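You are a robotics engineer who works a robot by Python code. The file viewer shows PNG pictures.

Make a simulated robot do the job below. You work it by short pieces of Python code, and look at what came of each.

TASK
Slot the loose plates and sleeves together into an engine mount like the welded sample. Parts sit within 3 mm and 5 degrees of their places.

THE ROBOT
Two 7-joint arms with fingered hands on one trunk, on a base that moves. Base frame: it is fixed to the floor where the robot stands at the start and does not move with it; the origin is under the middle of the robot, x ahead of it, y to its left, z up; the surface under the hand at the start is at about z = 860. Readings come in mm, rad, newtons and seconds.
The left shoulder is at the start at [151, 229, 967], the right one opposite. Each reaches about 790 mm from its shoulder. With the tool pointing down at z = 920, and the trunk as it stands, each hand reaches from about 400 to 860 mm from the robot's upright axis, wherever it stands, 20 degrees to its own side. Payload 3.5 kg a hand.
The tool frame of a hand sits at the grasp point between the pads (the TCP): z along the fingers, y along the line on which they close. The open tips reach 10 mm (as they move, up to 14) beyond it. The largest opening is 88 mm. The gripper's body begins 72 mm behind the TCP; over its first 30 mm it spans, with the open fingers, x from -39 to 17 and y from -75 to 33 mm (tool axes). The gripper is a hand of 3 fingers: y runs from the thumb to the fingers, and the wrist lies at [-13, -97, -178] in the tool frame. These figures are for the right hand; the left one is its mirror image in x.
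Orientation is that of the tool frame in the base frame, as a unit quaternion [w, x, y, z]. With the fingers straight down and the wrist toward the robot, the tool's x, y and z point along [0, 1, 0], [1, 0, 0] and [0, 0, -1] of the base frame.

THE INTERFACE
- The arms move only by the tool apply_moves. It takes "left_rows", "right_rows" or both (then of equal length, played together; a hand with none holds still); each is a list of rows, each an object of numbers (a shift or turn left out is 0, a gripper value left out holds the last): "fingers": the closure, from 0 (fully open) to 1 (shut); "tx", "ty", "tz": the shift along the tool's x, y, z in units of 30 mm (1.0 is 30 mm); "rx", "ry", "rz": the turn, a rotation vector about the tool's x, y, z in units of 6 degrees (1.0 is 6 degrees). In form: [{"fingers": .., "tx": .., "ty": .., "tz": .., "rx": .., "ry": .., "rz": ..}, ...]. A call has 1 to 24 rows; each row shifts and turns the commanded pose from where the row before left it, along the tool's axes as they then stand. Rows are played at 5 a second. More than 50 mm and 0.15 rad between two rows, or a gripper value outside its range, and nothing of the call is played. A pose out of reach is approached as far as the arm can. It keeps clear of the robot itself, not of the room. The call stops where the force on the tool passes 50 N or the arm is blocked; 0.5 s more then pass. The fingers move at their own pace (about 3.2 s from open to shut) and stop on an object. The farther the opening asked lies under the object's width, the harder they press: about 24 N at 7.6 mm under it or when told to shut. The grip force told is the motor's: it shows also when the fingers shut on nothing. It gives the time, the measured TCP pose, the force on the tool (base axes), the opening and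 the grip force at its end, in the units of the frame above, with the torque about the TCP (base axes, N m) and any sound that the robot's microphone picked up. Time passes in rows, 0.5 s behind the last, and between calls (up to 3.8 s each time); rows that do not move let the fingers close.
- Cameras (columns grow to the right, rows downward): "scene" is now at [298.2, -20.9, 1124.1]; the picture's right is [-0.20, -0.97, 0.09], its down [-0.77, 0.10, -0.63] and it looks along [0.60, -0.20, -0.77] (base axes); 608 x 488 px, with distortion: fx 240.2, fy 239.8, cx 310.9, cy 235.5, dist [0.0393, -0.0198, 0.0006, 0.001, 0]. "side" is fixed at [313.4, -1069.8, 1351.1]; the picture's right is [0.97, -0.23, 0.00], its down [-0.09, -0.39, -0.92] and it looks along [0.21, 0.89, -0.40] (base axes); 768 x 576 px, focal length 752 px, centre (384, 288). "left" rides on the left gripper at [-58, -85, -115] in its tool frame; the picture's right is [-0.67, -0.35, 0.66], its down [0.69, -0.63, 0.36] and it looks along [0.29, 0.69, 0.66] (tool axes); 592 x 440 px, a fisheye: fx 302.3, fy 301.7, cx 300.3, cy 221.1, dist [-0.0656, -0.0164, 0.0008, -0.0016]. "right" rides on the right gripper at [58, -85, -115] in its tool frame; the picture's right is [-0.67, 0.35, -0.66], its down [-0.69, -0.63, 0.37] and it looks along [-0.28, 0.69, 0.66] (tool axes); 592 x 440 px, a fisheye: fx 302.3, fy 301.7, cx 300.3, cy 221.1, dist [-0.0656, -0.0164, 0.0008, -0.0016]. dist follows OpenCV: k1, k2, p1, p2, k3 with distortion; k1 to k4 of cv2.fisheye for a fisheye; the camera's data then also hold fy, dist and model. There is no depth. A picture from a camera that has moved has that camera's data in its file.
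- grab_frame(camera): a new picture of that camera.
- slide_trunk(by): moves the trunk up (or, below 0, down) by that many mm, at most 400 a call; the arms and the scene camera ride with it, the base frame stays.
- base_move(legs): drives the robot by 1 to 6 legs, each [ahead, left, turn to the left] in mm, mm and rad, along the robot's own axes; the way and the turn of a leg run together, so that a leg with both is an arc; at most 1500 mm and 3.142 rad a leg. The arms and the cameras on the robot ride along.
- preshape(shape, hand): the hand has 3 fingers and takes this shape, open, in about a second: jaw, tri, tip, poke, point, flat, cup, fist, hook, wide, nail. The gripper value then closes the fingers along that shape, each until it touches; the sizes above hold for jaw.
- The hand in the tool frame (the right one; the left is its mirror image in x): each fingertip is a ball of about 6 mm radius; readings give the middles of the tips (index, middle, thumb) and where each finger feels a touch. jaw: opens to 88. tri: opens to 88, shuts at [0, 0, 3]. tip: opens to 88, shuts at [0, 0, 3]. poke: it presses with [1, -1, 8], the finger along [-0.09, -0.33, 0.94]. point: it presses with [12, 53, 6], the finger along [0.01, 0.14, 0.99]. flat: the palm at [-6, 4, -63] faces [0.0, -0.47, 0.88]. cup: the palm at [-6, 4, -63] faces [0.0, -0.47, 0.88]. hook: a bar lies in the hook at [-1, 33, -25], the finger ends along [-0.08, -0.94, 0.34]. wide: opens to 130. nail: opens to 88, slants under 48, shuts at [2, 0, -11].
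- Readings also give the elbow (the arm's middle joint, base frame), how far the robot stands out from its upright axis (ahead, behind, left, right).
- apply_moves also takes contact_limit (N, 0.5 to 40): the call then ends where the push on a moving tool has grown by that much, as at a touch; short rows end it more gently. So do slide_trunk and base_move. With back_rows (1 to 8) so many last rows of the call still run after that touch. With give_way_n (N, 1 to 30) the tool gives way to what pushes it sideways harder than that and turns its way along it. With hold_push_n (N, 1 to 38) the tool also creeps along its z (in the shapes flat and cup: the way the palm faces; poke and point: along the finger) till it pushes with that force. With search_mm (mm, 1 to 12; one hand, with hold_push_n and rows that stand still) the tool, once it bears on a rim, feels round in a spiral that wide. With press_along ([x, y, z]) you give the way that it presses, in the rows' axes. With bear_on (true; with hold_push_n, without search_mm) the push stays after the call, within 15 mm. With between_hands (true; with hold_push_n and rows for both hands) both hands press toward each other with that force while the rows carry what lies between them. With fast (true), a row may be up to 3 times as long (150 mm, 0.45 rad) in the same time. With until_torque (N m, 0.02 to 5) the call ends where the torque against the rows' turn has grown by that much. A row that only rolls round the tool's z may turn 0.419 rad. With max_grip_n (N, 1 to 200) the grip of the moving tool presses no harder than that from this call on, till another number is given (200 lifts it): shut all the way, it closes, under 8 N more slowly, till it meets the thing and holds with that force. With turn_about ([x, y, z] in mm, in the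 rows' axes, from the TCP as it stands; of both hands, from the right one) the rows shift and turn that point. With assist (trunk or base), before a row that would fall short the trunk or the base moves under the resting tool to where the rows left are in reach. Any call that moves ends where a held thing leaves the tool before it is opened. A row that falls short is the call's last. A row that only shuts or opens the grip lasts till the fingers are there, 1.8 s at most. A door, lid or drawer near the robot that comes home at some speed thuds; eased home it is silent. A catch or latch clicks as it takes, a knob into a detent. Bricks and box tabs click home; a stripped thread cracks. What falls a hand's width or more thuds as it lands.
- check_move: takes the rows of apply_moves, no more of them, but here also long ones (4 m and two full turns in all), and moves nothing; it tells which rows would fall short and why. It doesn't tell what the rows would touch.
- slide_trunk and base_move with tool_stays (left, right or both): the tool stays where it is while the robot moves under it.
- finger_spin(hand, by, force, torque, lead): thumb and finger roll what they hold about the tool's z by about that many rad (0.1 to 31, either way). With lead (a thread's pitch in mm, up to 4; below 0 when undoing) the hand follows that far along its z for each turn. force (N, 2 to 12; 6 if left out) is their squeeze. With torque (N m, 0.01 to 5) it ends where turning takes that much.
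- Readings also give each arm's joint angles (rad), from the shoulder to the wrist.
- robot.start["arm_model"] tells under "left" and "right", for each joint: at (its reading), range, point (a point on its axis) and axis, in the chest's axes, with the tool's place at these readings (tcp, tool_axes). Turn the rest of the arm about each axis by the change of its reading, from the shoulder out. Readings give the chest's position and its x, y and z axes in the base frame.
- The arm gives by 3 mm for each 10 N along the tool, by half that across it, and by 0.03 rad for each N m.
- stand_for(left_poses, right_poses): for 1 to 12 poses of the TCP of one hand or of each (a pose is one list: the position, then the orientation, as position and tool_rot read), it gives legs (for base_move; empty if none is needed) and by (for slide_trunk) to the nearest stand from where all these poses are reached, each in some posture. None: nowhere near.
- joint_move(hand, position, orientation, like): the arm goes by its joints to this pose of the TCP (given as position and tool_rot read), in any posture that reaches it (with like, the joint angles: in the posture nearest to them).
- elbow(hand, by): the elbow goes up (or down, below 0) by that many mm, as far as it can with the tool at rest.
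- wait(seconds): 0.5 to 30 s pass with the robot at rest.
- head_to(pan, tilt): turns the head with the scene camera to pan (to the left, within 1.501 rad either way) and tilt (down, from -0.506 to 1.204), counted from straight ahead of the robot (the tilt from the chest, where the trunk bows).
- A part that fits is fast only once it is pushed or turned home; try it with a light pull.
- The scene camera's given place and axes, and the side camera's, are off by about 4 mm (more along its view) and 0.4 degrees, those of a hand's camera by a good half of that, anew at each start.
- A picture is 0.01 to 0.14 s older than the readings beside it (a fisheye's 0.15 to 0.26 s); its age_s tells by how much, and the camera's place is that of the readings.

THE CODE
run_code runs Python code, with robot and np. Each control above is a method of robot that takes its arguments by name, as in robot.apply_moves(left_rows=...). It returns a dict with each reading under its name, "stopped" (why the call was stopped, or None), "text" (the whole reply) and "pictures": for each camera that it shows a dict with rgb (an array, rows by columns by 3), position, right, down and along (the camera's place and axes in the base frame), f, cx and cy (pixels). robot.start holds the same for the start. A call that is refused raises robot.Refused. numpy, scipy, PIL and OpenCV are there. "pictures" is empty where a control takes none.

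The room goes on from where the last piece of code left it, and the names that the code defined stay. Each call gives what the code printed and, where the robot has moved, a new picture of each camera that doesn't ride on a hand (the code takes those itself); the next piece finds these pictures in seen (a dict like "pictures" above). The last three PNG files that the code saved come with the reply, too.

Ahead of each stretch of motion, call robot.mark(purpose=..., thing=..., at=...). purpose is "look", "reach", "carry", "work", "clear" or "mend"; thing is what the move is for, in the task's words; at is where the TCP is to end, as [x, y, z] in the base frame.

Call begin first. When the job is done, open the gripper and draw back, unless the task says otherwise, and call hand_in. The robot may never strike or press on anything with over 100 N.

Request:
begin()

```text
The code runs in /workdir/runs/start0.
time_s: 0.0
left_position: [423.0, 152.1, 1111.5]
left_tool_rot: [0.001, 0.708, 0.707, 0.0]
left_wrist_force: [-0.9, 0.0, 0.0]
left_ft_torque: [-0.06, 0.0, -0.01]
left_finger_gap: 87.5
left_grip_force: 0.0
left_shape: jaw
left_fingertips: [[-4.3, 49.2, 2.6], [9.8, 50.7, 2.3], [-0.3, -49.7, 1.5]]
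left_joint angles: [2.836, 1.36, -1.269, 1.97, 2.773, -2.313, 2.119]
left_elbow: [286.4, 415.4, 1162.4]
right_position: [425.6, -192.5, 1149.0]
right_tool_rot: [-0.001, 0.707, 0.707, -0.001]
right_wrist_force: [-0.8, -0.8, -0.1]
right_ft_torque: [0.0, 0.01, 0.0]
right_finger_gap: 87.6
right_grip_force: 0.0
right_shape: jaw
right_fingertips: [[6.1, 48.9, 2.1], [-8.8, 49.8, 3.0], [0.0, -49.3, 1.5]]
right_joint angles: [2.868, 1.408, -1.255, 1.833, -2.197, 2.484, -3.011]
right_elbow: [273.0, -426.9, 1157.9]
trunk travel left (down, up): [-52.0, 402.0]
robot x, y, heading: [0.7, -0.8, 0.003]
stands out: [490.0, 247.0, 483.0, 498.0]
chest position: [97.5, 0.1, 950.0]
chest axes: [[0.9102, 0.0, -0.4141], [0.0, 1.0, 0.0001], [0.4141, -0.0001, 0.9102]]
head pan, tilt: [-0.227, 0.471]
at 0 s; pictures: scene, side
```

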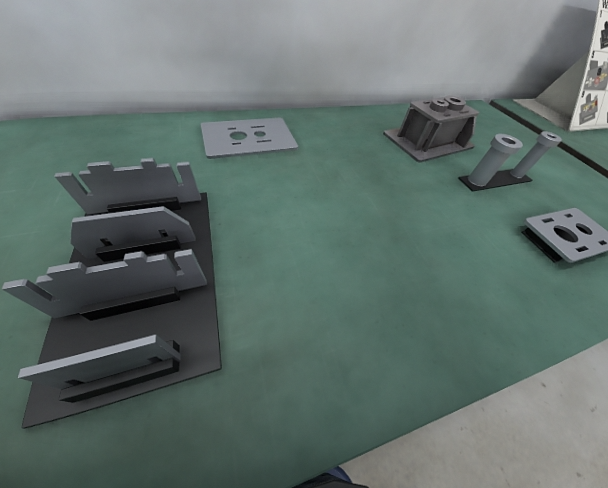

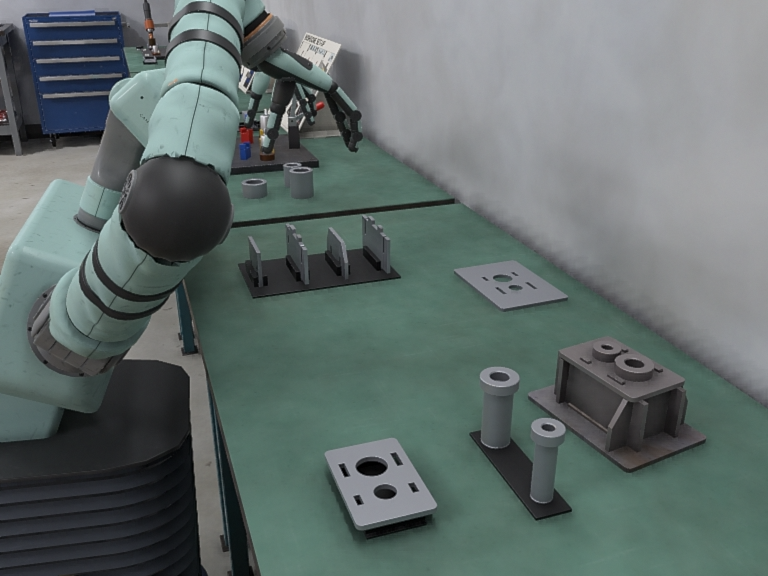

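```python
import cv2, json, os
from PIL import Image
print(robot.start.keys())
pics=robot.start['pictures']
for k,p in pics.items():
    print(k,{kk:(v if kk!='rgb' else v.shape) for kk,v in p.items()})
print(robot.start['arm_model'])
def crop(p,box,s,name):
    im=p['rgb'] if isinstance(p,dict) else p
    x0,y0,x1,y1=box
    c=cv2.resize(np.ascontiguousarray(im[y0:y1,x0:x1]),None,fx=s,fy=s,interpolation=cv2.INTER_CUBIC)
    Image.fromarray(c).save(name)
S0=pics['side'];C0=pics['scene']
crop(S0,(460,320,720,530),4,'a.png')
crop(S0,(225,200,415,310),6,'b.png')
crop(C0,(0,140,240,440),4,'c.png')
```

```text
dict_keys(['stopped', 'text', 'time_s', 'left_position', 'left_tool_rot', 'left_wrist_force', 'left_ft_torque', 'left_finger_gap', 'left_grip_force', 'left_shape', 'left_fingertips', 'left_joint angles', 'left_elbow', 'right_position', 'right_tool_rot', 'right_wrist_force', 'right_ft_torque', 'right_finger_gap', 'right_grip_force', 'right_shape', 'right_fingertips', 'right_joint angles', 'right_elbow', 'trunk travel left (down, up)', 'robot x, y, heading', 'stands out', 'chest position', 'chest axes', 'head pan, tilt', 'pictures', 'arm_model'])
scene {'position': array([ 298.2,  -20.9, 1124.1]), 'right': array([-0.2041, -0.9746,  0.0927]), 'down': array([-0.7716,  0.1018, -0.6279]), 'along': array([ 0.6025, -0.1997, -0.7727]), 'f': 240.2, 'cx': 310.9, 'cy': 235.5, 'fy': 239.8, 'dist': array([ 0.0393, -0.0198,  0.0006,  0.001 ,  0.    ]), 'model': 'radial', 'age_s': 0.047, 'rgb': (488, 608, 3)}
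right {'position': array([ 340.9, -133.8, 1264.7]), 'right': array([ 0.3492, -0.6705,  0.6546]), 'down': array([-0.6296, -0.6853, -0.3661]), 'along': array([ 0.694 , -0.2843, -0.6614]), 'f': 302.3, 'cx': 300.3, 'cy': 221.1, 'fy': 301.7, 'dist': array([-0.0656, -0.0164,  0.0008, -0.0016]), 'model': 'fisheye', 'age_s': 0.175, 'rgb': (440, 592, 3)}
left {'position': array([ 338.8,   94.2, 1226. ]), 'right': array([-0.3487, -0.6701, -0.6553]), 'down': array([-0.6297,  0.6854, -0.3656]), 'along': array([ 0.6941,  0.2851, -0.6609]), 'f': 302.3, 'cx': 300.3, 'cy': 221.1, 'fy': 301.7, 'dist': array([-0.0656, -0.0164,  0.0008, -0.0016]), 'model': 'fisheye', 'age_s': 0.258, 'rgb': (440, 592, 3)}
side {'position': array([  313.4, -1069.8,  1351.1]), 'right': array([ 0.9741, -0.226 ,  0.    ]), 'down': array([-0.0902, -0.3886, -0.917 ]), 'along': array([ 0.2073,  0.8933, -0.3989]), 'f': 751.6, 'cx': 384.0, 'cy': 288.0, 'age_s': 0.064, 'rgb': (576, 768, 3)}
{'left': {'at': [2.83668, 1.35961, -1.26938, 1.97065, 2.77368, -2.31326, 2.11866], 'range': [[-1.15192, 2.96706], [-0.40143, 2.56563], [-2.56563, 2.56563], [0.03491, 2.51327], [-2.86234, 2.86234], [-2.86234, 2.86234], [-3.00197, 3.00197]], 'point': [[35.6, 173.1, -0.1], [41.4, 229.0, 37.1], [54.4, 291.8, 100.7], [83.7, 418.0, 269.5], [78.9, 344.1, 330.6], [61.6, 164.9, 403.7], [110.0, 164.8, 377.6]], 'axis': [[0.0012, -0.9554, -0.2954], [-0.9551, -0.0886, 0.2826], [-0.1439, -0.6953, -0.7042], [0.9889, -0.1271, -0.0766], [0.0894, 0.9223, -0.376], [-0.7912, 0.4502, -0.4139], [-0.8802, 0.0004, 0.4746]], 'slides': [False, False, False, False, False, False, False], 'tcp': [223.8, 152.1, 282.5], 'tool_axes': [[-0.0003, 1.0, -0.0014], [0.9088, 0.0008, 0.4173], [0.4173, -0.0011, -0.9088]]}, 'right': {'at': [2.86845, 1.40813, -1.25507, 1.83277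, -2.19772, 2.48413, -3.01122], 'range': [[-1.15192, 2.96706], [-0.40143, 2.56563], [-2.56563, 2.56563], [0.03491, 2.51327], [-2.86234, 2.86234], [-2.86234, 2.86234], [-3.00197, 3.00197]], 'point': [[35.6, -172.9, -0.1], [40.8, -228.7, 37.3], [51.4, -294.5, 98.4], [74.1, -428.5, 262.1], [67.6, -367.1, 335.5], [48.0, -204.2, 439.8], [96.4, -204.2, 413.7]], 'axis': [[-0.0013, -0.9553, 0.2956], [0.964, -0.0798, -0.2535], [0.1175, -0.7278, 0.6757], [-0.9904, -0.1356, 0.0261], [-0.1006, 0.8379, 0.5366], [0.3865, 0.8588, -0.3364], [0.8797, 0.0003, -0.4755]], 'slides': [False, False, False, False, False, False, False], 'tcp': [210.2, -191.5, 318.5], 'tool_axes': [[0.0, 1.0, 0.0005], [0.9092, -0.0002, 0.4164], [0.4164, 0.0005, -0.9092]]}}
at 0 s; pictures: a.png, b.png, c.png
```

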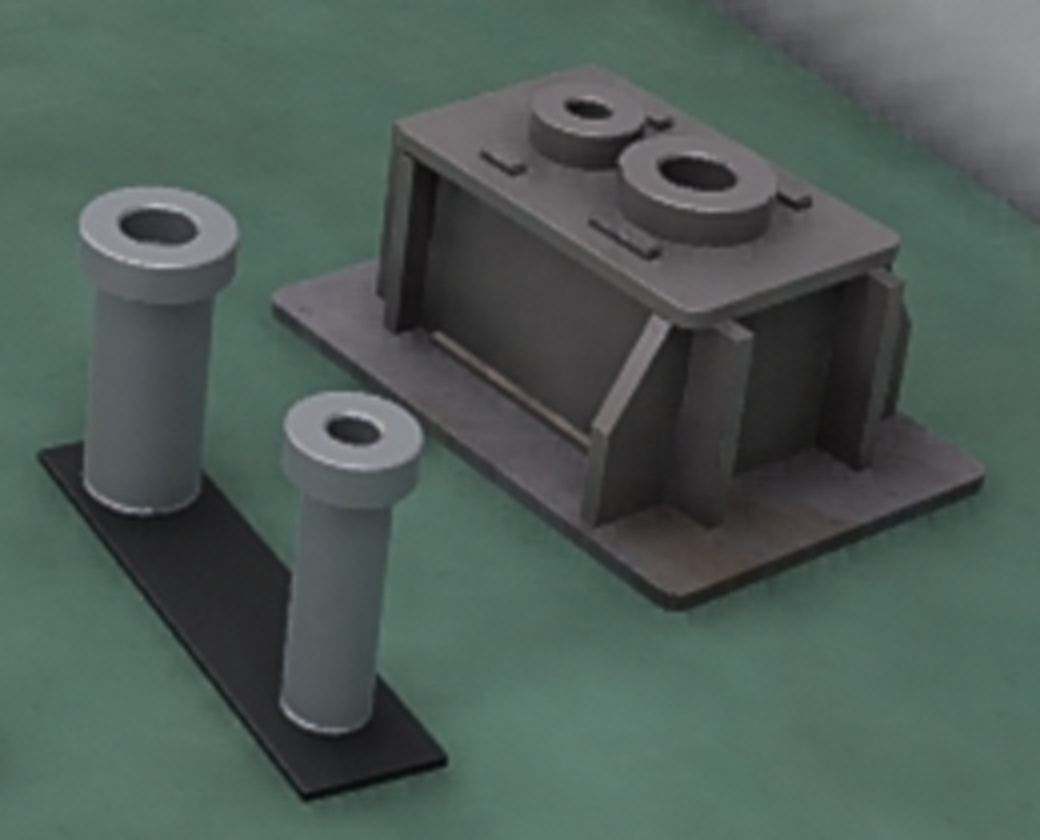

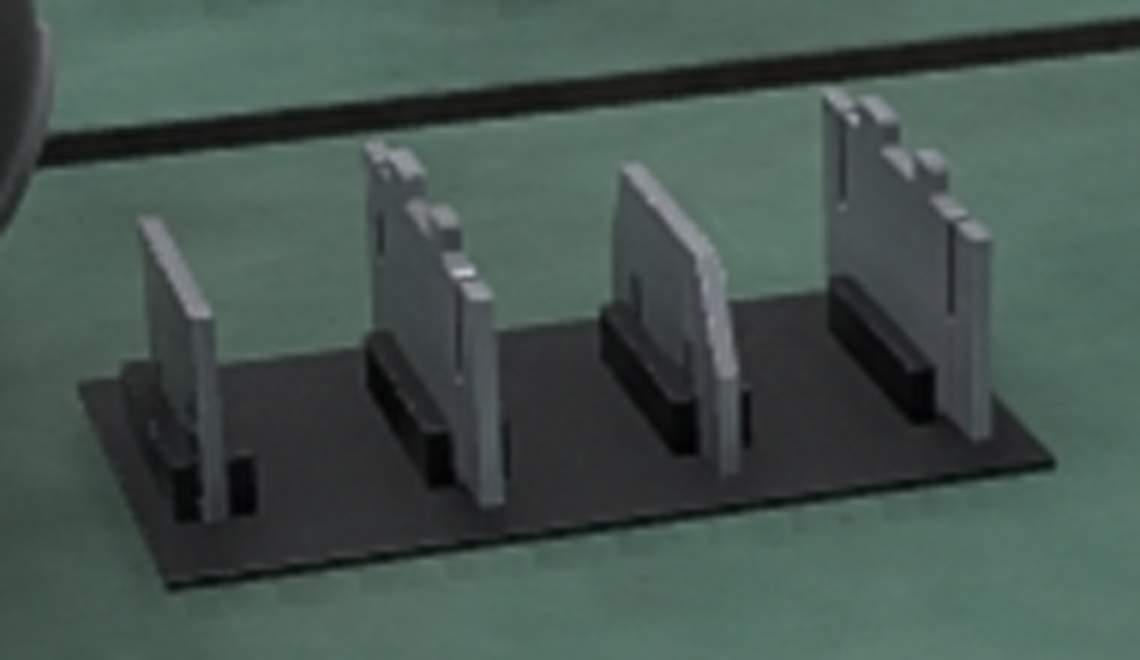

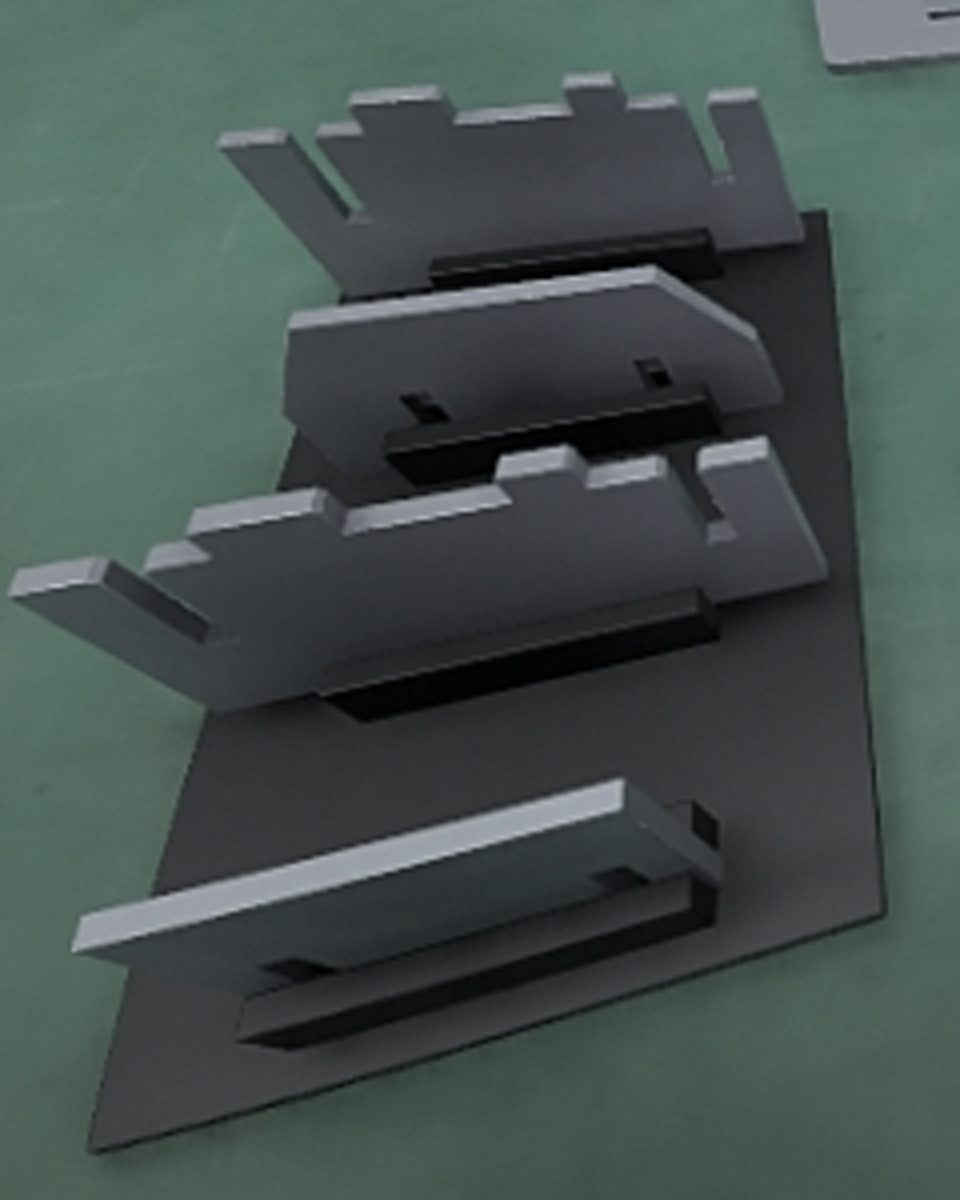

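```python
crop(pics['left'],(0,0,592,440),2,'a.png')
crop(pics['right'],(0,0,592,440),2,'b.png')
crop(S0,(440,245,580,325),8,'c.png')
import time
```

```text
at 0 s; pictures: a.png, b.png, c.png
```

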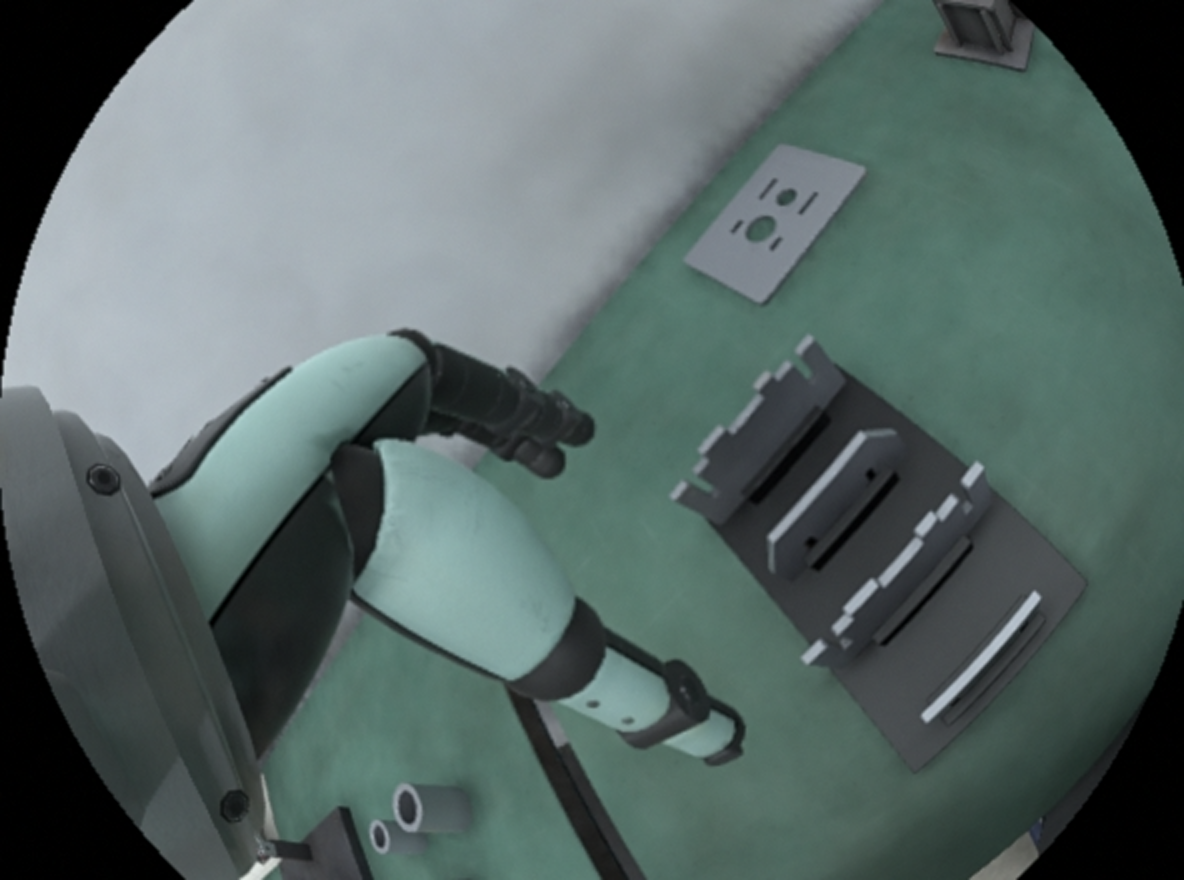

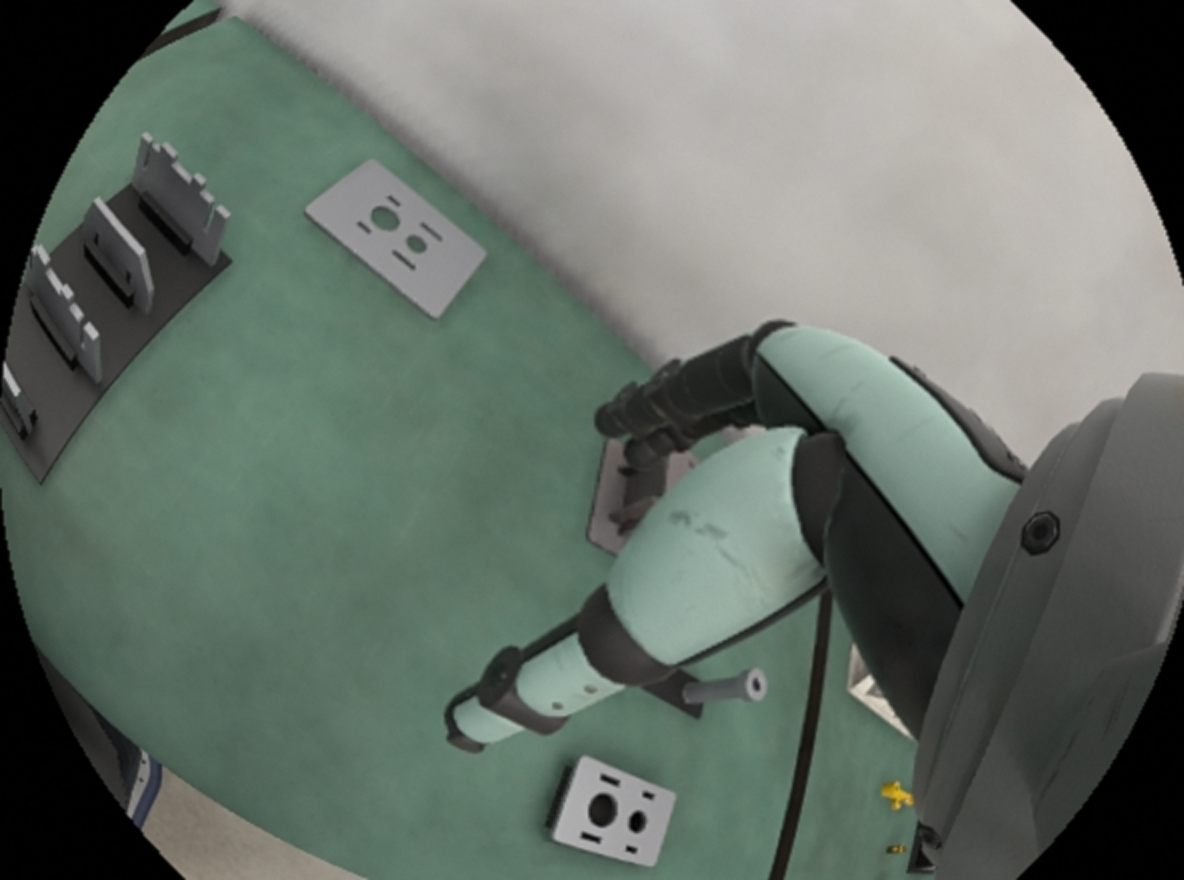

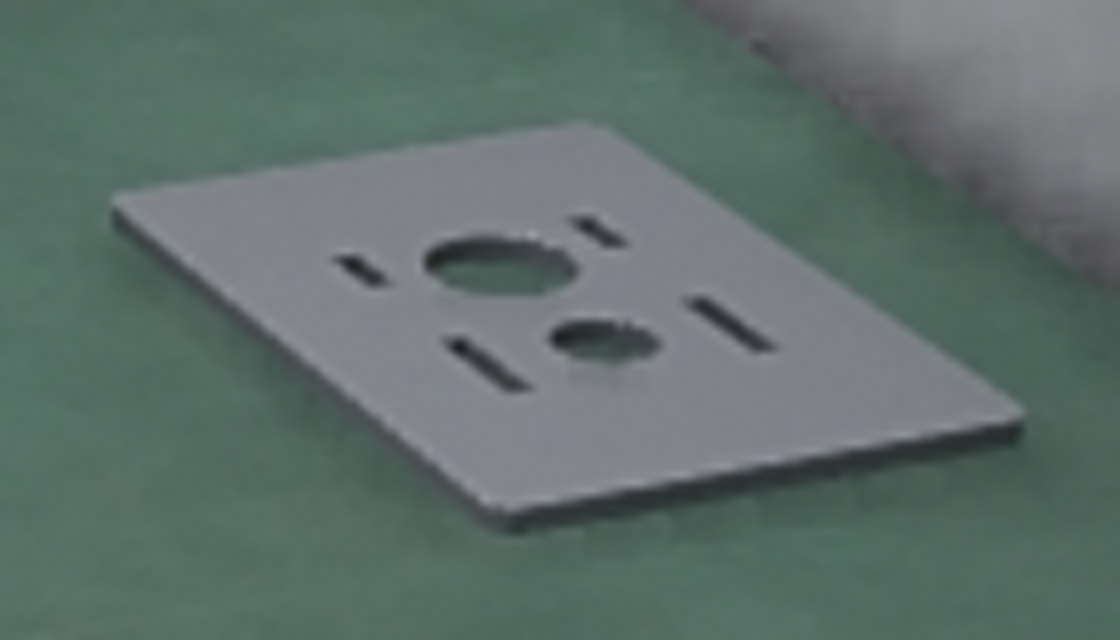

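```python
crop(C0,(190,105,310,170),9,'a.png')
crop(C0,(375,85,575,205),6,'b.png')
crop(S0,(310,420,460,555),7,'c.png')
```

```text
at 0 s; pictures: a.png, b.png, c.png
```

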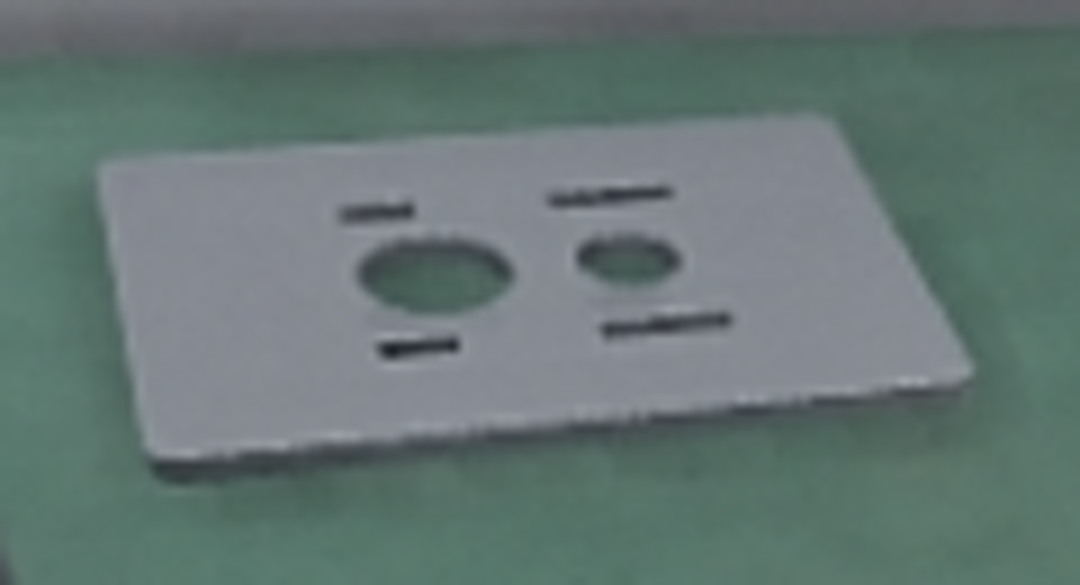

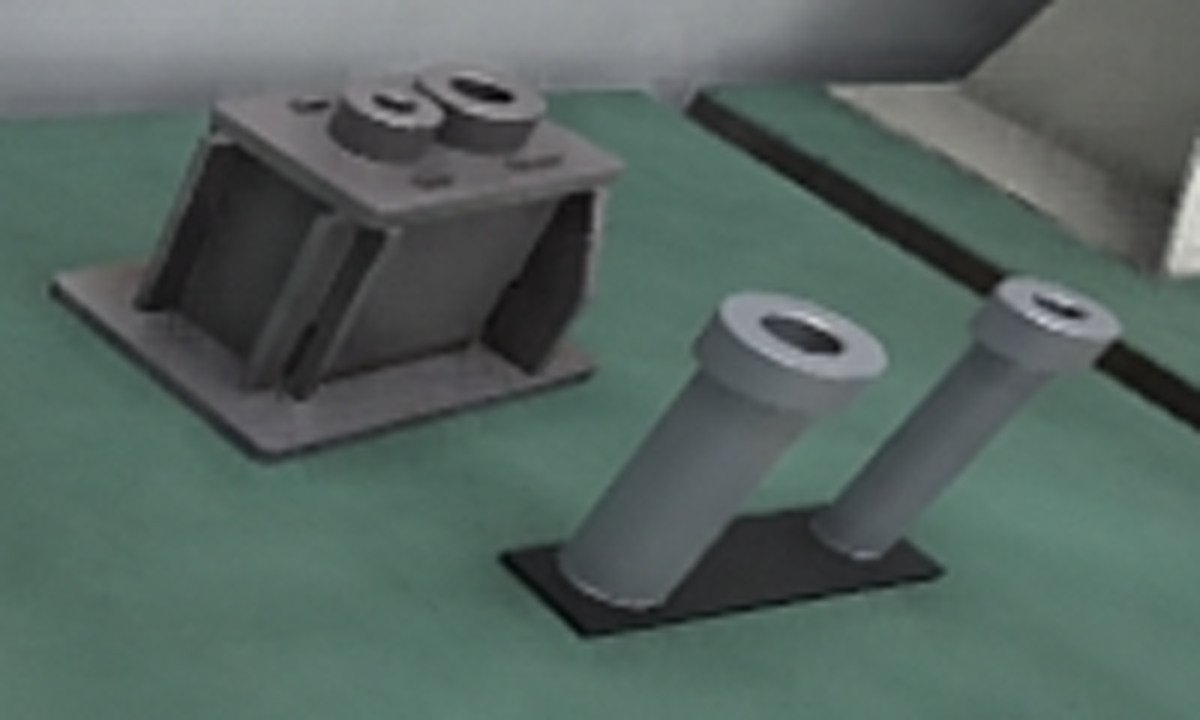

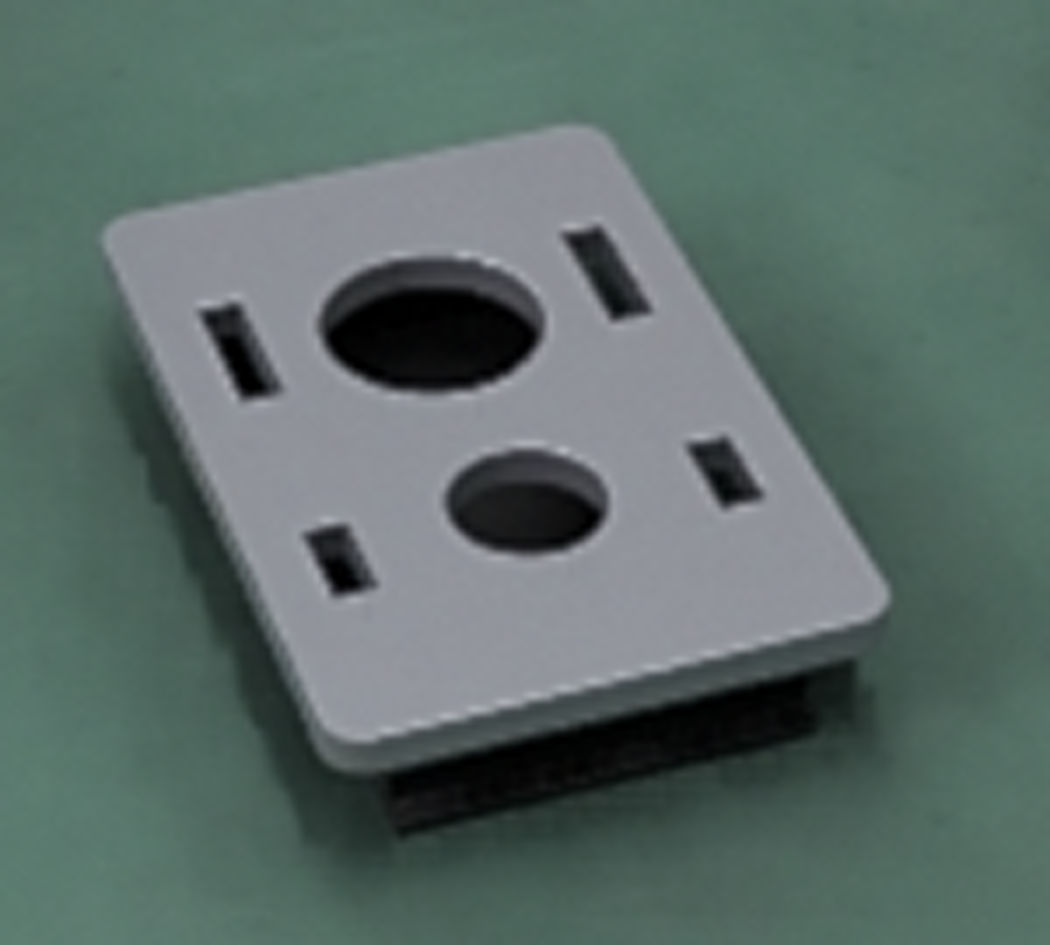

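```python
from scipy.spatial.transform import Rotation as Rot
from scipy.optimize import least_squares
np.set_printoptions(precision=2,suppress=True,linewidth=150)
def camR(p):
    R=np.array([p['right'],p['down'],p['along']],float)
    u,s,vt=np.linalg.svd(R); return u@vt
def proj_c(p,Xc):
    Xc=np.atleast_2d(Xc)
    fx=p['f'];fy=p.get('fy',fx);m=p.get('model')
    if m=='fisheye':
        r=np.hypot(Xc[:,0],Xc[:,1])+1e-12; th=np.arctan2(r,Xc[:,2]);k=p['dist']
        td=th*(1+k[0]*th**2+k[1]*th**4+k[2]*th**6+k[3]*th**8)
        x=Xc[:,0]/r*td;y=Xc[:,1]/r*td
    else:
        x=Xc[:,0]/Xc[:,2];y=Xc[:,1]/Xc[:,2]
        if m=='radial':
            k1,k2,p1,p2,k3=p['dist'];r2=x*x+y*y;c=1+k1*r2+k2*r2**2+k3*r2**3
            x,y=x*c+2*p1*x*y+p2*(r2+2*x*x), y*c+p1*(r2+2*y*y)+2*p2*x*y
    return np.c_[fx*x+p['cx'],fy*y+p['cy']]
def proj(p,X):
    return proj_c(p,(np.atleast_2d(X)-p['position'])@camR(p).T)
def ray(p,uv):
    uv=np.atleast_2d(np.array(uv,float))
    fx=p['f'];fy=p.get('fy',fx);m=p.get('model')
    K=np.array([[fx,0,p['cx']],[0,fy,p['cy']],[0,0,1]])
    if m=='fisheye':
        x=(uv[:,0]-p['cx'])/fx;y=(uv[:,1]-p['cy'])/fy;td=np.hypot(x,y)+1e-12;th=td.copy();k=p['dist']
        for i in range(30):
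            f=th*(1+k[0]*th**2+k[1]*th**4+k[2]*th**6+k[3]*th**8)-td
            df=1+3*k[0]*th**2+5*k[1]*th**4+7*k[2]*th**6+9*k[3]*th**8
            th-=f/df
        d=np.c_[x/td*np.sin(th),y/td*np.sin(th),np.cos(th)]
    elif m=='radial':
        n=cv2.undistortPointsIter(uv.reshape(-1,1,2),K,np.array(p['dist']),None,None,(3,50,1e-9)).reshape(-1,2)
        d=np.c_[n,np.ones(len(n))]
    else:
        d=np.c_[(uv[:,0]-p['cx'])/fx,(uv[:,1]-p['cy'])/fy,np.ones(len(uv))]
    d=d@camR(p);return d/np.linalg.norm(d,axis=1)[:,None]
def onz(p,uv,z):
    d=ray(p,uv);t=(z-p['position'][2])/d[:,2];return p['position']+d*t[:,None]
def tri(obs):
    A=np.zeros((3,3));b=np.zeros(3)
    for p,uv in obs:
        d=ray(p,uv)[0];M=np.eye(3)-np.outer(d,d);A+=M;b+=M@p['position']
    X=np.linalg.solve(A,b)
    return X,[np.round(proj(p,X)[0]-uv,1) for p,uv in obs]
def uncrop(uv,box,s): return (np.array(uv,float)+0.5)/s-0.5+np.array(box[:2])
L0=pics['left'];R0=pics['right']
bs=lambda uv:uncrop(uv,(440,245),8); bc=lambda uv:uncrop(uv,(190,105),9); b2=lambda uv:uncrop(uv,(0,0),2)
for name,o in {'big':[(S0,bs((502,265))),(C0,bc((436,275))),(L0,b2((761,229))),(R0,b2((385,218)))],
 'small':[(S0,bs((605,341))),(C0,bc((629,259))),(L0,b2((787,197))),(R0,b2((416,244)))],
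 'nl':[(S0,bs((105,198))),(C0,bc((146,462))),(L0,b2((763,304))),(R0,b2((303,211)))],
 'nr':[(S0,bs((502,517))),(C0,bc((980,378))),(L0,b2((867,167))),(R0,b2((437,319)))],
 'fr':[(S0,bs((1032,416))),(C0,bc((828,112))),(L0,b2((781,143))),(R0,b2((488,253)))],
 'fl':[(S0,bs((590,118))),(C0,bc((95,162))),(L0,b2((683,261))),(R0,b2((372,158)))],
}.items(): print(name,tri(o))
```

```text
big (array([763.12,   5.85, 868.25]), [array([-0.8,  0.8]), array([-1.2,  0.5]), array([-0., -1.]), array([ 0.8, -0.2])])
small (array([768.72, -36.02, 868.29]), [array([-0.9,  0.8]), array([-0.9,  0.5]), array([-0.1, -0.8]), array([ 0.9, -0.2])])
nl (array([694.1 ,  60.06, 868.28]), [array([-0.9,  0.7]), array([-0.6,  1. ]), array([-0.1, -1. ]), array([ 1. , -0.8])])
nr (array([ 719.67, -106.83,  867.42]), [array([-0.6,  0.4]), array([-0.9,  0.3]), array([ 0.2, -0.4]), array([ 0.9, -0.1])])
fr (array([836.5 , -89.37, 868.44]), [array([-0.6,  0.7]), array([-0.8,  0.4]), array([-0.1, -0.7]), array([ 0.6, -0. ])])
fl (array([812.01,  77.78, 868.94]), [array([-0.5,  0.9]), array([-1.2,  0.3]), array([ 0.3, -1.1]), array([ 0.5, -0.4])])
at 0 s; pictures: none, as the robot has not moved
```

```python
def grab(cam,n=6):
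    ims=[];
    for i in range(n):
        r=robot.grab_frame(camera=cam);p=r['pictures'][cam];ims.append(p['rgb'].astype(np.float32))
    q=dict(p);q['f32']=np.mean(ims,0);q['rgb']=np.clip(q['f32']+0.5,0,255).astype(np.uint8);q['sd']=np.std(ims,0).mean();q['cam']=cam
    q['r']={k:v for k,v in r.items() if k!='pictures'}
    return q
t=time.time()
S1=grab('side');print(S1['sd'],time.time()-t,S1['r'])
C1=grab('scene');L1=grab('left');R1=grab('right')
for q in (C1,L1,R1):print(q['sd'],q['position'],q['along'],q['r'].get('time_s'))
crop(L1,(320,155,560,395),5,'a.png')
crop(R1,(0,50,260,250),5,'b.png')
crop(S1,(225,200,415,310),6,'c.png')
```

```text
0.66358966 2.9878427982330322 {'stopped': None, 'text': 'taken', 'taken': ''}
0.6634509 [ 298.2  -20.9 1124.1] [ 0.6  -0.2  -0.77] None
5.474049 [ 338.8   94.2 1226. ] [ 0.69  0.29 -0.66] None
4.2304487 [ 340.9 -133.8 1264.7] [ 0.69 -0.28 -0.66] None
at 0 s; pictures: a.png, b.png, c.png
```

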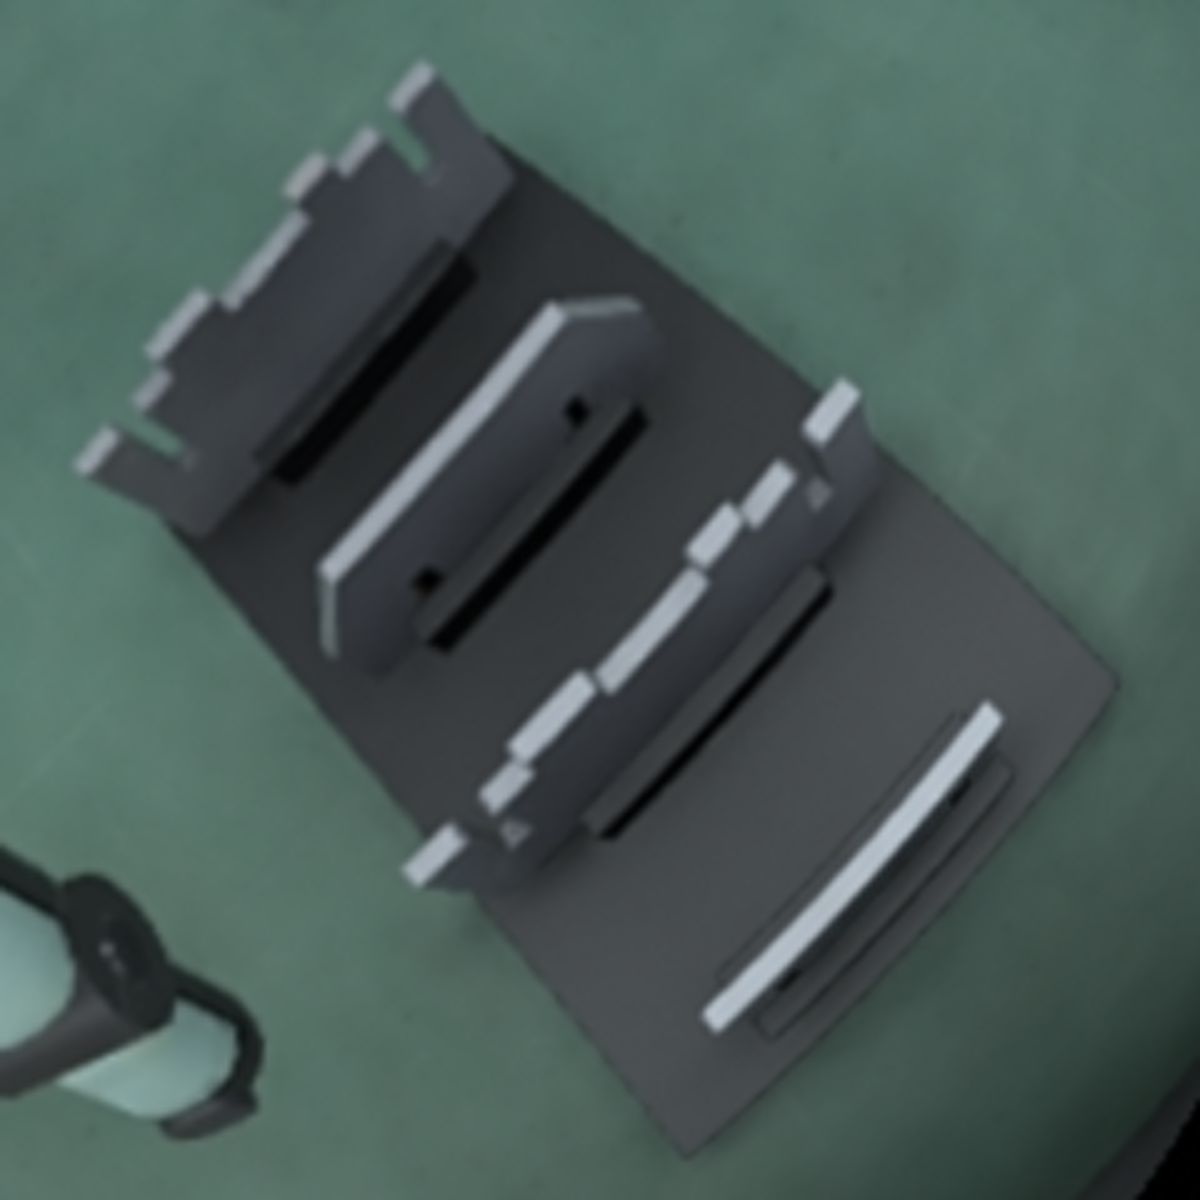

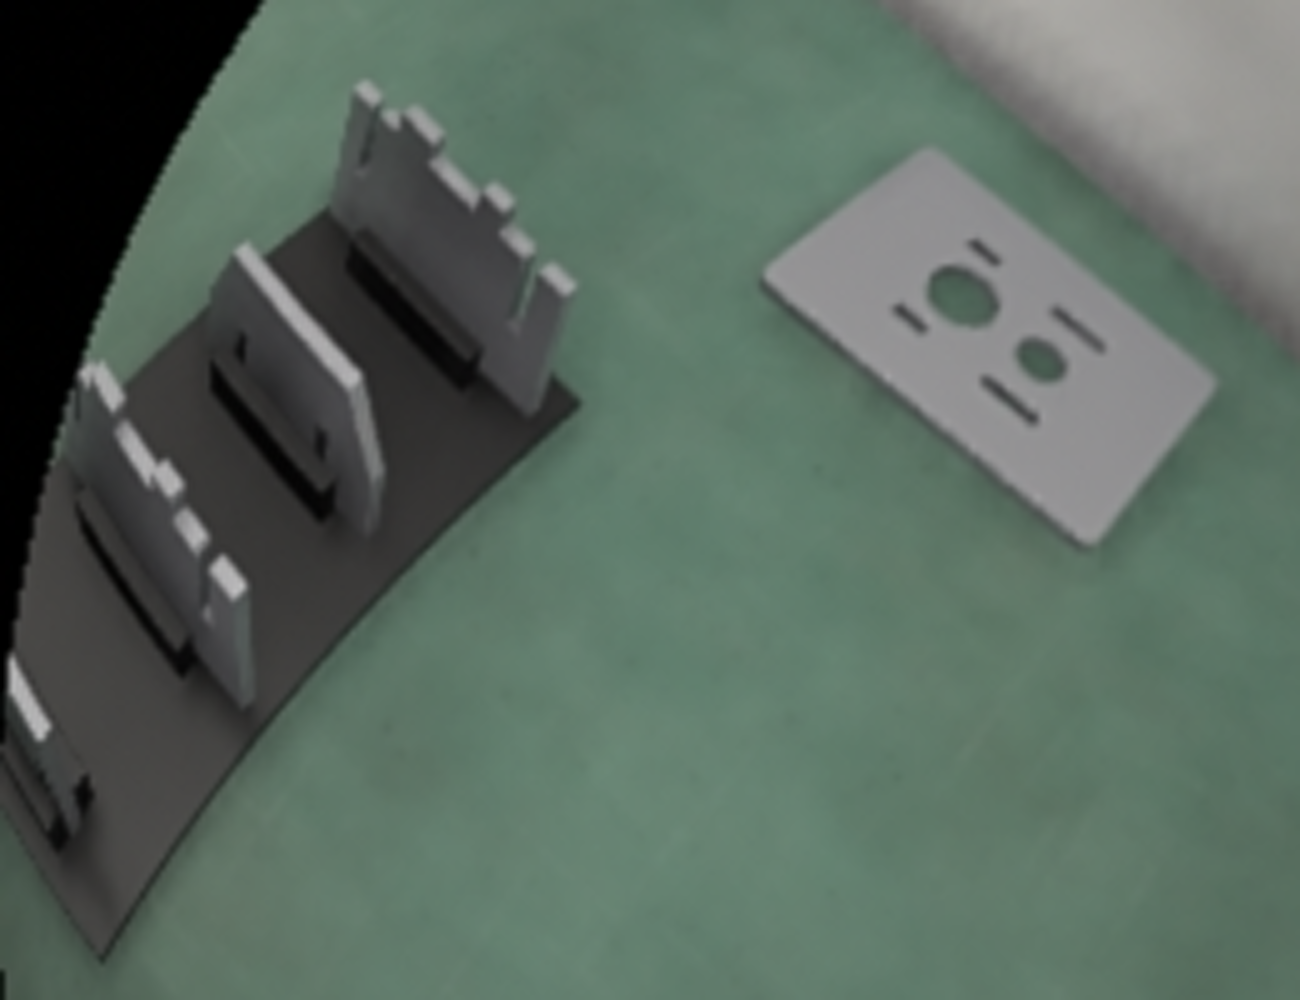

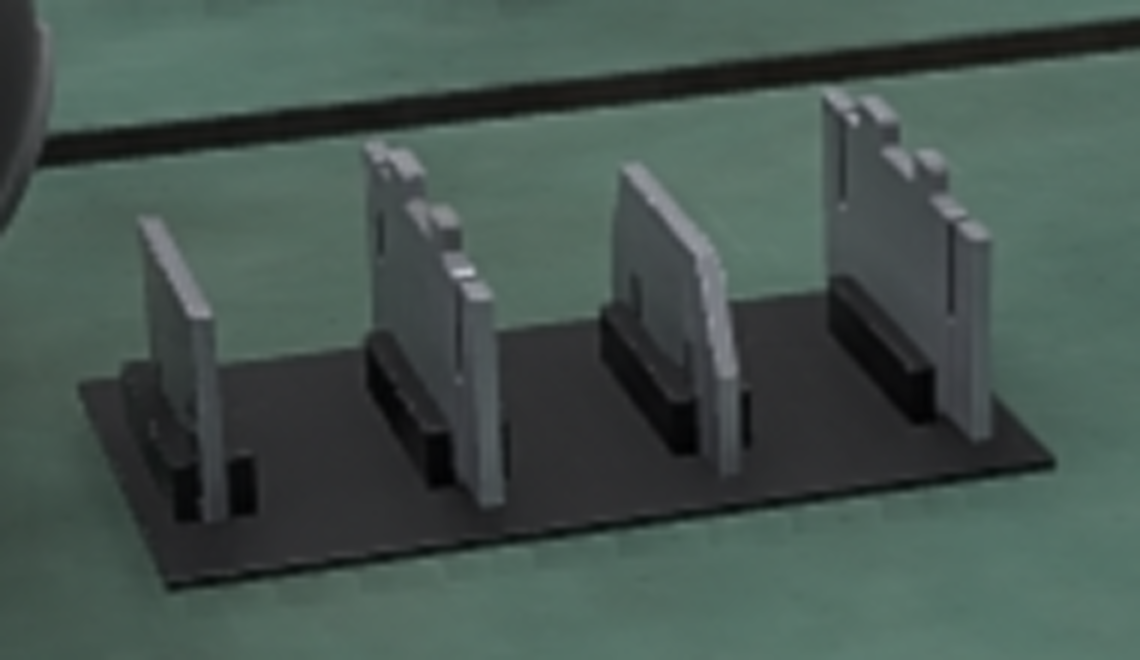

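```python
l=lambda *uv:(L1,uncrop(uv,(320,155),5)); c=lambda *uv:(C1,uncrop(uv,(0,140),4)); r_=lambda *uv:(R1,uncrop(uv,(0,50),5)); s=lambda *uv:(S1,uncrop(uv,(225,200),6))
P={}
for name,o in {
'A_tl':[l(88,478),c(218,148),r_(352,90),s(822,93)],
'A_tr':[l(440,73),c(760,100),r_(561,297),s(971,241)],
'A_br':[l(517,178),c(805,241),r_(528,418),s(973,443)],
'B_tl':[l(418,888),c(8,598),s(363,147)],
'B_tr':[l(862,394),c(770,458),r_(232,600),s(474,300)],
'B_br':[c(828,578),r_(242,710),s(481,508)],
'G_tl':[l(333,583),c(288,331),r_(234,253),s(621,168)],
'G_tr':[l(570,315),c(658,281),r_(348,388),s(690,246)],
'G_br':[c(783,402),r_(367,540),s(722,477)],
'G_mr':[c(756,342),r_(372,482),s(720,380)],
'E_tl':[l(716,1034),c(72,953),s(137,219)],
'E_tr':[l(1004,718),c(624,810),r_(41,739),s(192,319)],
'rack_nr':[l(1119,683),c(886,912),r_(101,960),s(167,583)],
'rack_nl':[l(687,1158),c(88,1150),s(78,384)],
'rack_fr':[l(490,134),c(827,210),r_(581,402),s(1055,460)],
}.items():
    P[name],e=tri(o);print(name,P[name],e)
def onplane(p,uv,P0,n):
    d=ray(p,uv);t=((P0-p['position'])@n)/(d@n);return p['position']+d*t[:,None]
def prof(a,b,obs):
    u=P[a]-P[b];u[2]=0;L=np.linalg.norm(u);u/=L;n=np.cross(u,[0,0,1]);m=(P[a]+P[b])/2
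    print(a,'len',L,'mid',m,'yaw',np.degrees(np.arctan2(n[1],n[0])))
    for p,uv in obs:
        X=onplane(p,uv,m,n)[0];print('  ',round((X-m)@u,1),round(X[2]-m[2],1))
prof('A_tl','A_tr',[c(218,148),c(287,142),c(352,224),c(374,221),c(316,139),c(364,135),c(348,107),c(442,99),c(455,125),c(570,115),c(564,87),c(619,84),c(628,110),c(681,106),c(713,185),c(736,183),c(708,104),c(760,100),c(805,241)])
prof('B_tl','B_tr',[c(8,598),c(102,583),c(208,648),c(240,641),c(143,574),c(210,561),c(186,535),c(325,512),c(345,536),c(510,504),c(497,479),c(577,467),c(588,490),c(668,476),c(708,543),c(736,537),c(700,471),c(770,458),c(828,578),c(208,712)])
prof('G_tl','G_tr',[c(288,331),c(658,281),c(756,342),c(783,402),c(283,415),c(400,397),c(424,393),c(636,362),c(660,358)])
prof('E_tl','E_tr',[c(72,953),c(624,810),c(262,968),c(296,959),c(591,877),c(624,868)])
t_=lambda *uv:(S1,uncrop(uv,(310,420),7)); rr=lambda *uv:(R1,uncrop(uv,(0,0),2)); cc=lambda *uv:(C1,np.array(uv,float))
print('top big',tri([t_(432,323),rr(602,810),cc(565,233)]))
print('top small',tri([t_(528,500),rr(638,821),cc(584,228)]))
a_=lambda *uv:(S1,uncrop(uv,(460,320),4)); c2=lambda *uv:(C1,uncrop(uv,(375,85),6))
print('sl big',tri([a_(159,226),c2(803,334)]))
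print('sl small',tri([a_(354,430),c2(1060,307),rr(756,684)]))
print('smp big',tri([a_(698,172),c2(482,91)]))
print('smp small',tri([a_(589,108),c2(393,104)]))
```

```text
A_tl [563.72 194.6  932.03] [array([ 0.2, -1.8]), array([-2.4,  1.8]), array([ 1.2, -1.1]), array([-1. ,  0.7])]
A_tr [577.58  59.62 931.72] [array([-0.2, -1.6]), array([-2.2,  1.3]), array([ 1.6, -0.3]), array([-1.2,  0.5])]
A_br [578.81  60.39 871.83] [array([-0.1, -1.2]), array([-1.1,  1.1]), array([ 1. , -0.6]), array([-0.9,  0.4])]
B_tl [425.85 180.12 931.26] [array([-0.7, -2.7]), array([-2.5,  2.6]), array([-0.5,  0.2])]
B_tr [439.08  44.38 932.22] [array([-0.5, -2.2]), array([-2.3,  1.7]), array([ 1.2, -0.4]), array([-1.4,  0.4])]
B_br [439.56  43.98 873.71] [array([-0.7,  1.2]), array([ 1.3, -0.5]), array([-0.7, -0.2])]
G_tl [497.68 159.64 925.64] [array([ 0.3, -1.9]), array([-2.4,  2.1]), array([ 0.8, -1. ]), array([-0.7,  0.5])]
G_tr [503.8   78.56 929.21] [array([ 0.4, -2. ]), array([-2.8,  0.8]), array([ 0.8, -0.5]), array([-0.7,  0.8])]
G_br [508.25  62.11 868.39] [array([-0.4,  0.9]), array([ 1.2, -0.7]), array([-0.8, -0. ])]
G_mr [508.44  62.52 897.17] [array([-0.9,  0.9]), array([ 1.4, -0.3]), array([-0.8, -0.1])]
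E_tl [358.6  145.19 926.59] [array([-0.4, -2.7]), array([-3.5,  3.3]), array([-0.5,  0.2])]
E_tr [367.34  63.59 926.32] [array([-0.6, -2.3]), array([-2.3,  2.4]), array([ 0.4, -0. ]), array([-0.9,  0.1])]
rack_nr [354.4   28.89 866.11] [array([ 0. , -1.9]), array([-1.6,  2.6]), array([ 0.4, -0.7]), array([-0.8,  0.2])]
rack_nl [338.99 177.19 866.65] [array([-0.7, -2.2]), array([-1.6,  2.9]), array([-0.7,  0. ])]
rack_fr [601.19  55.73 866.41] [array([-0.4, -1.6]), array([-1.3,  1.1]), array([ 0.8, -0.2]), array([-0.9,  0.5])]
A_tl len 135.68273474509783 mid [570.65 127.11 931.88] yaw 5.862730079754845
   64.6 2.1
   49.0 1.8
   49.4 -28.1
   43.8 -28.0
   42.3 1.8
   31.1 1.6
   30.2 10.8
   8.2 10.7
   9.1 2.1
   -19.7 2.0
   -21.8 11.3
   -35.7 10.8
   -34.8 1.9
   -48.9 1.7
   -48.4 -28.6
   -55.2 -28.8
   -56.3 1.6
   -70.8 1.3
   -69.3 -57.2
B_tl len 136.3889559339433 mid [432.47 112.25 931.74] yaw 5.564090561566102
   64.7 2.2
   49.8 1.4
   50.1 -28.3
   44.1 -28.0
   42.8 1.9
   31.6 2.1
   29.9 11.4
   7.7 10.9
   9.0 2.2
   -20.3 2.8
   -21.9 11.8
   -35.9 11.1
   -34.7 2.7
   -50.1 2.5
   -49.1 -26.7
   -55.4 -26.5
   -56.3 2.2
   -70.6 2.3
   -70.0 -55.1
   65.9 -54.8
G_tl len 81.31282032012564 mid [500.74 119.1  927.42] yaw 4.3182113998081215
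   37.5 0.5
   -43.5 2.4
   -59.4 -25.4
   -59.2 -53.7
   54.6 -28.5
   28.3 -27.9
   22.8 -27.6
   -28.0 -26.9
   -34.2 -26.6
E_tl len 82.06679348073175 mid [362.97 104.39 926.45] yaw 6.116014561077017
   36.2 4.2
   -43.7 3.2
   26.2 -25.0
   20.9 -25.1
   -27.6 -25.7
   -33.3 -26.0
top big (array([ 441.49, -456.94,  882.35]), [array([-0.9,  0.2]), array([ 0.5, -0.8]), array([0.4, 0.5])])
top small (array([ 446.27, -499.26,  882.8 ]), [array([-0.5,  0.2]), array([ 0.1, -0.4]), array([0.3, 0.1])])
sl big (array([ 588.56, -422.38,  947.07]), [array([-0.5,  0.7]), array([-0. , -0.6])])
sl small (array([ 598.93, -521.57,  946.33]), [array([-0.9,  1. ]), array([ 0.1, -0.3]), array([ 0.2, -0.4])])
smp big (array([ 744.39, -426.06,  945.14]), [array([-0.6,  1.1]), array([ 0. , -0.8])])
smp small (array([ 733.39, -385.54,  945.49]), [array([-0.5,  1. ]), array([ 0. , -0.7])])
at 0 s; pictures: none, as the robot has not moved
```

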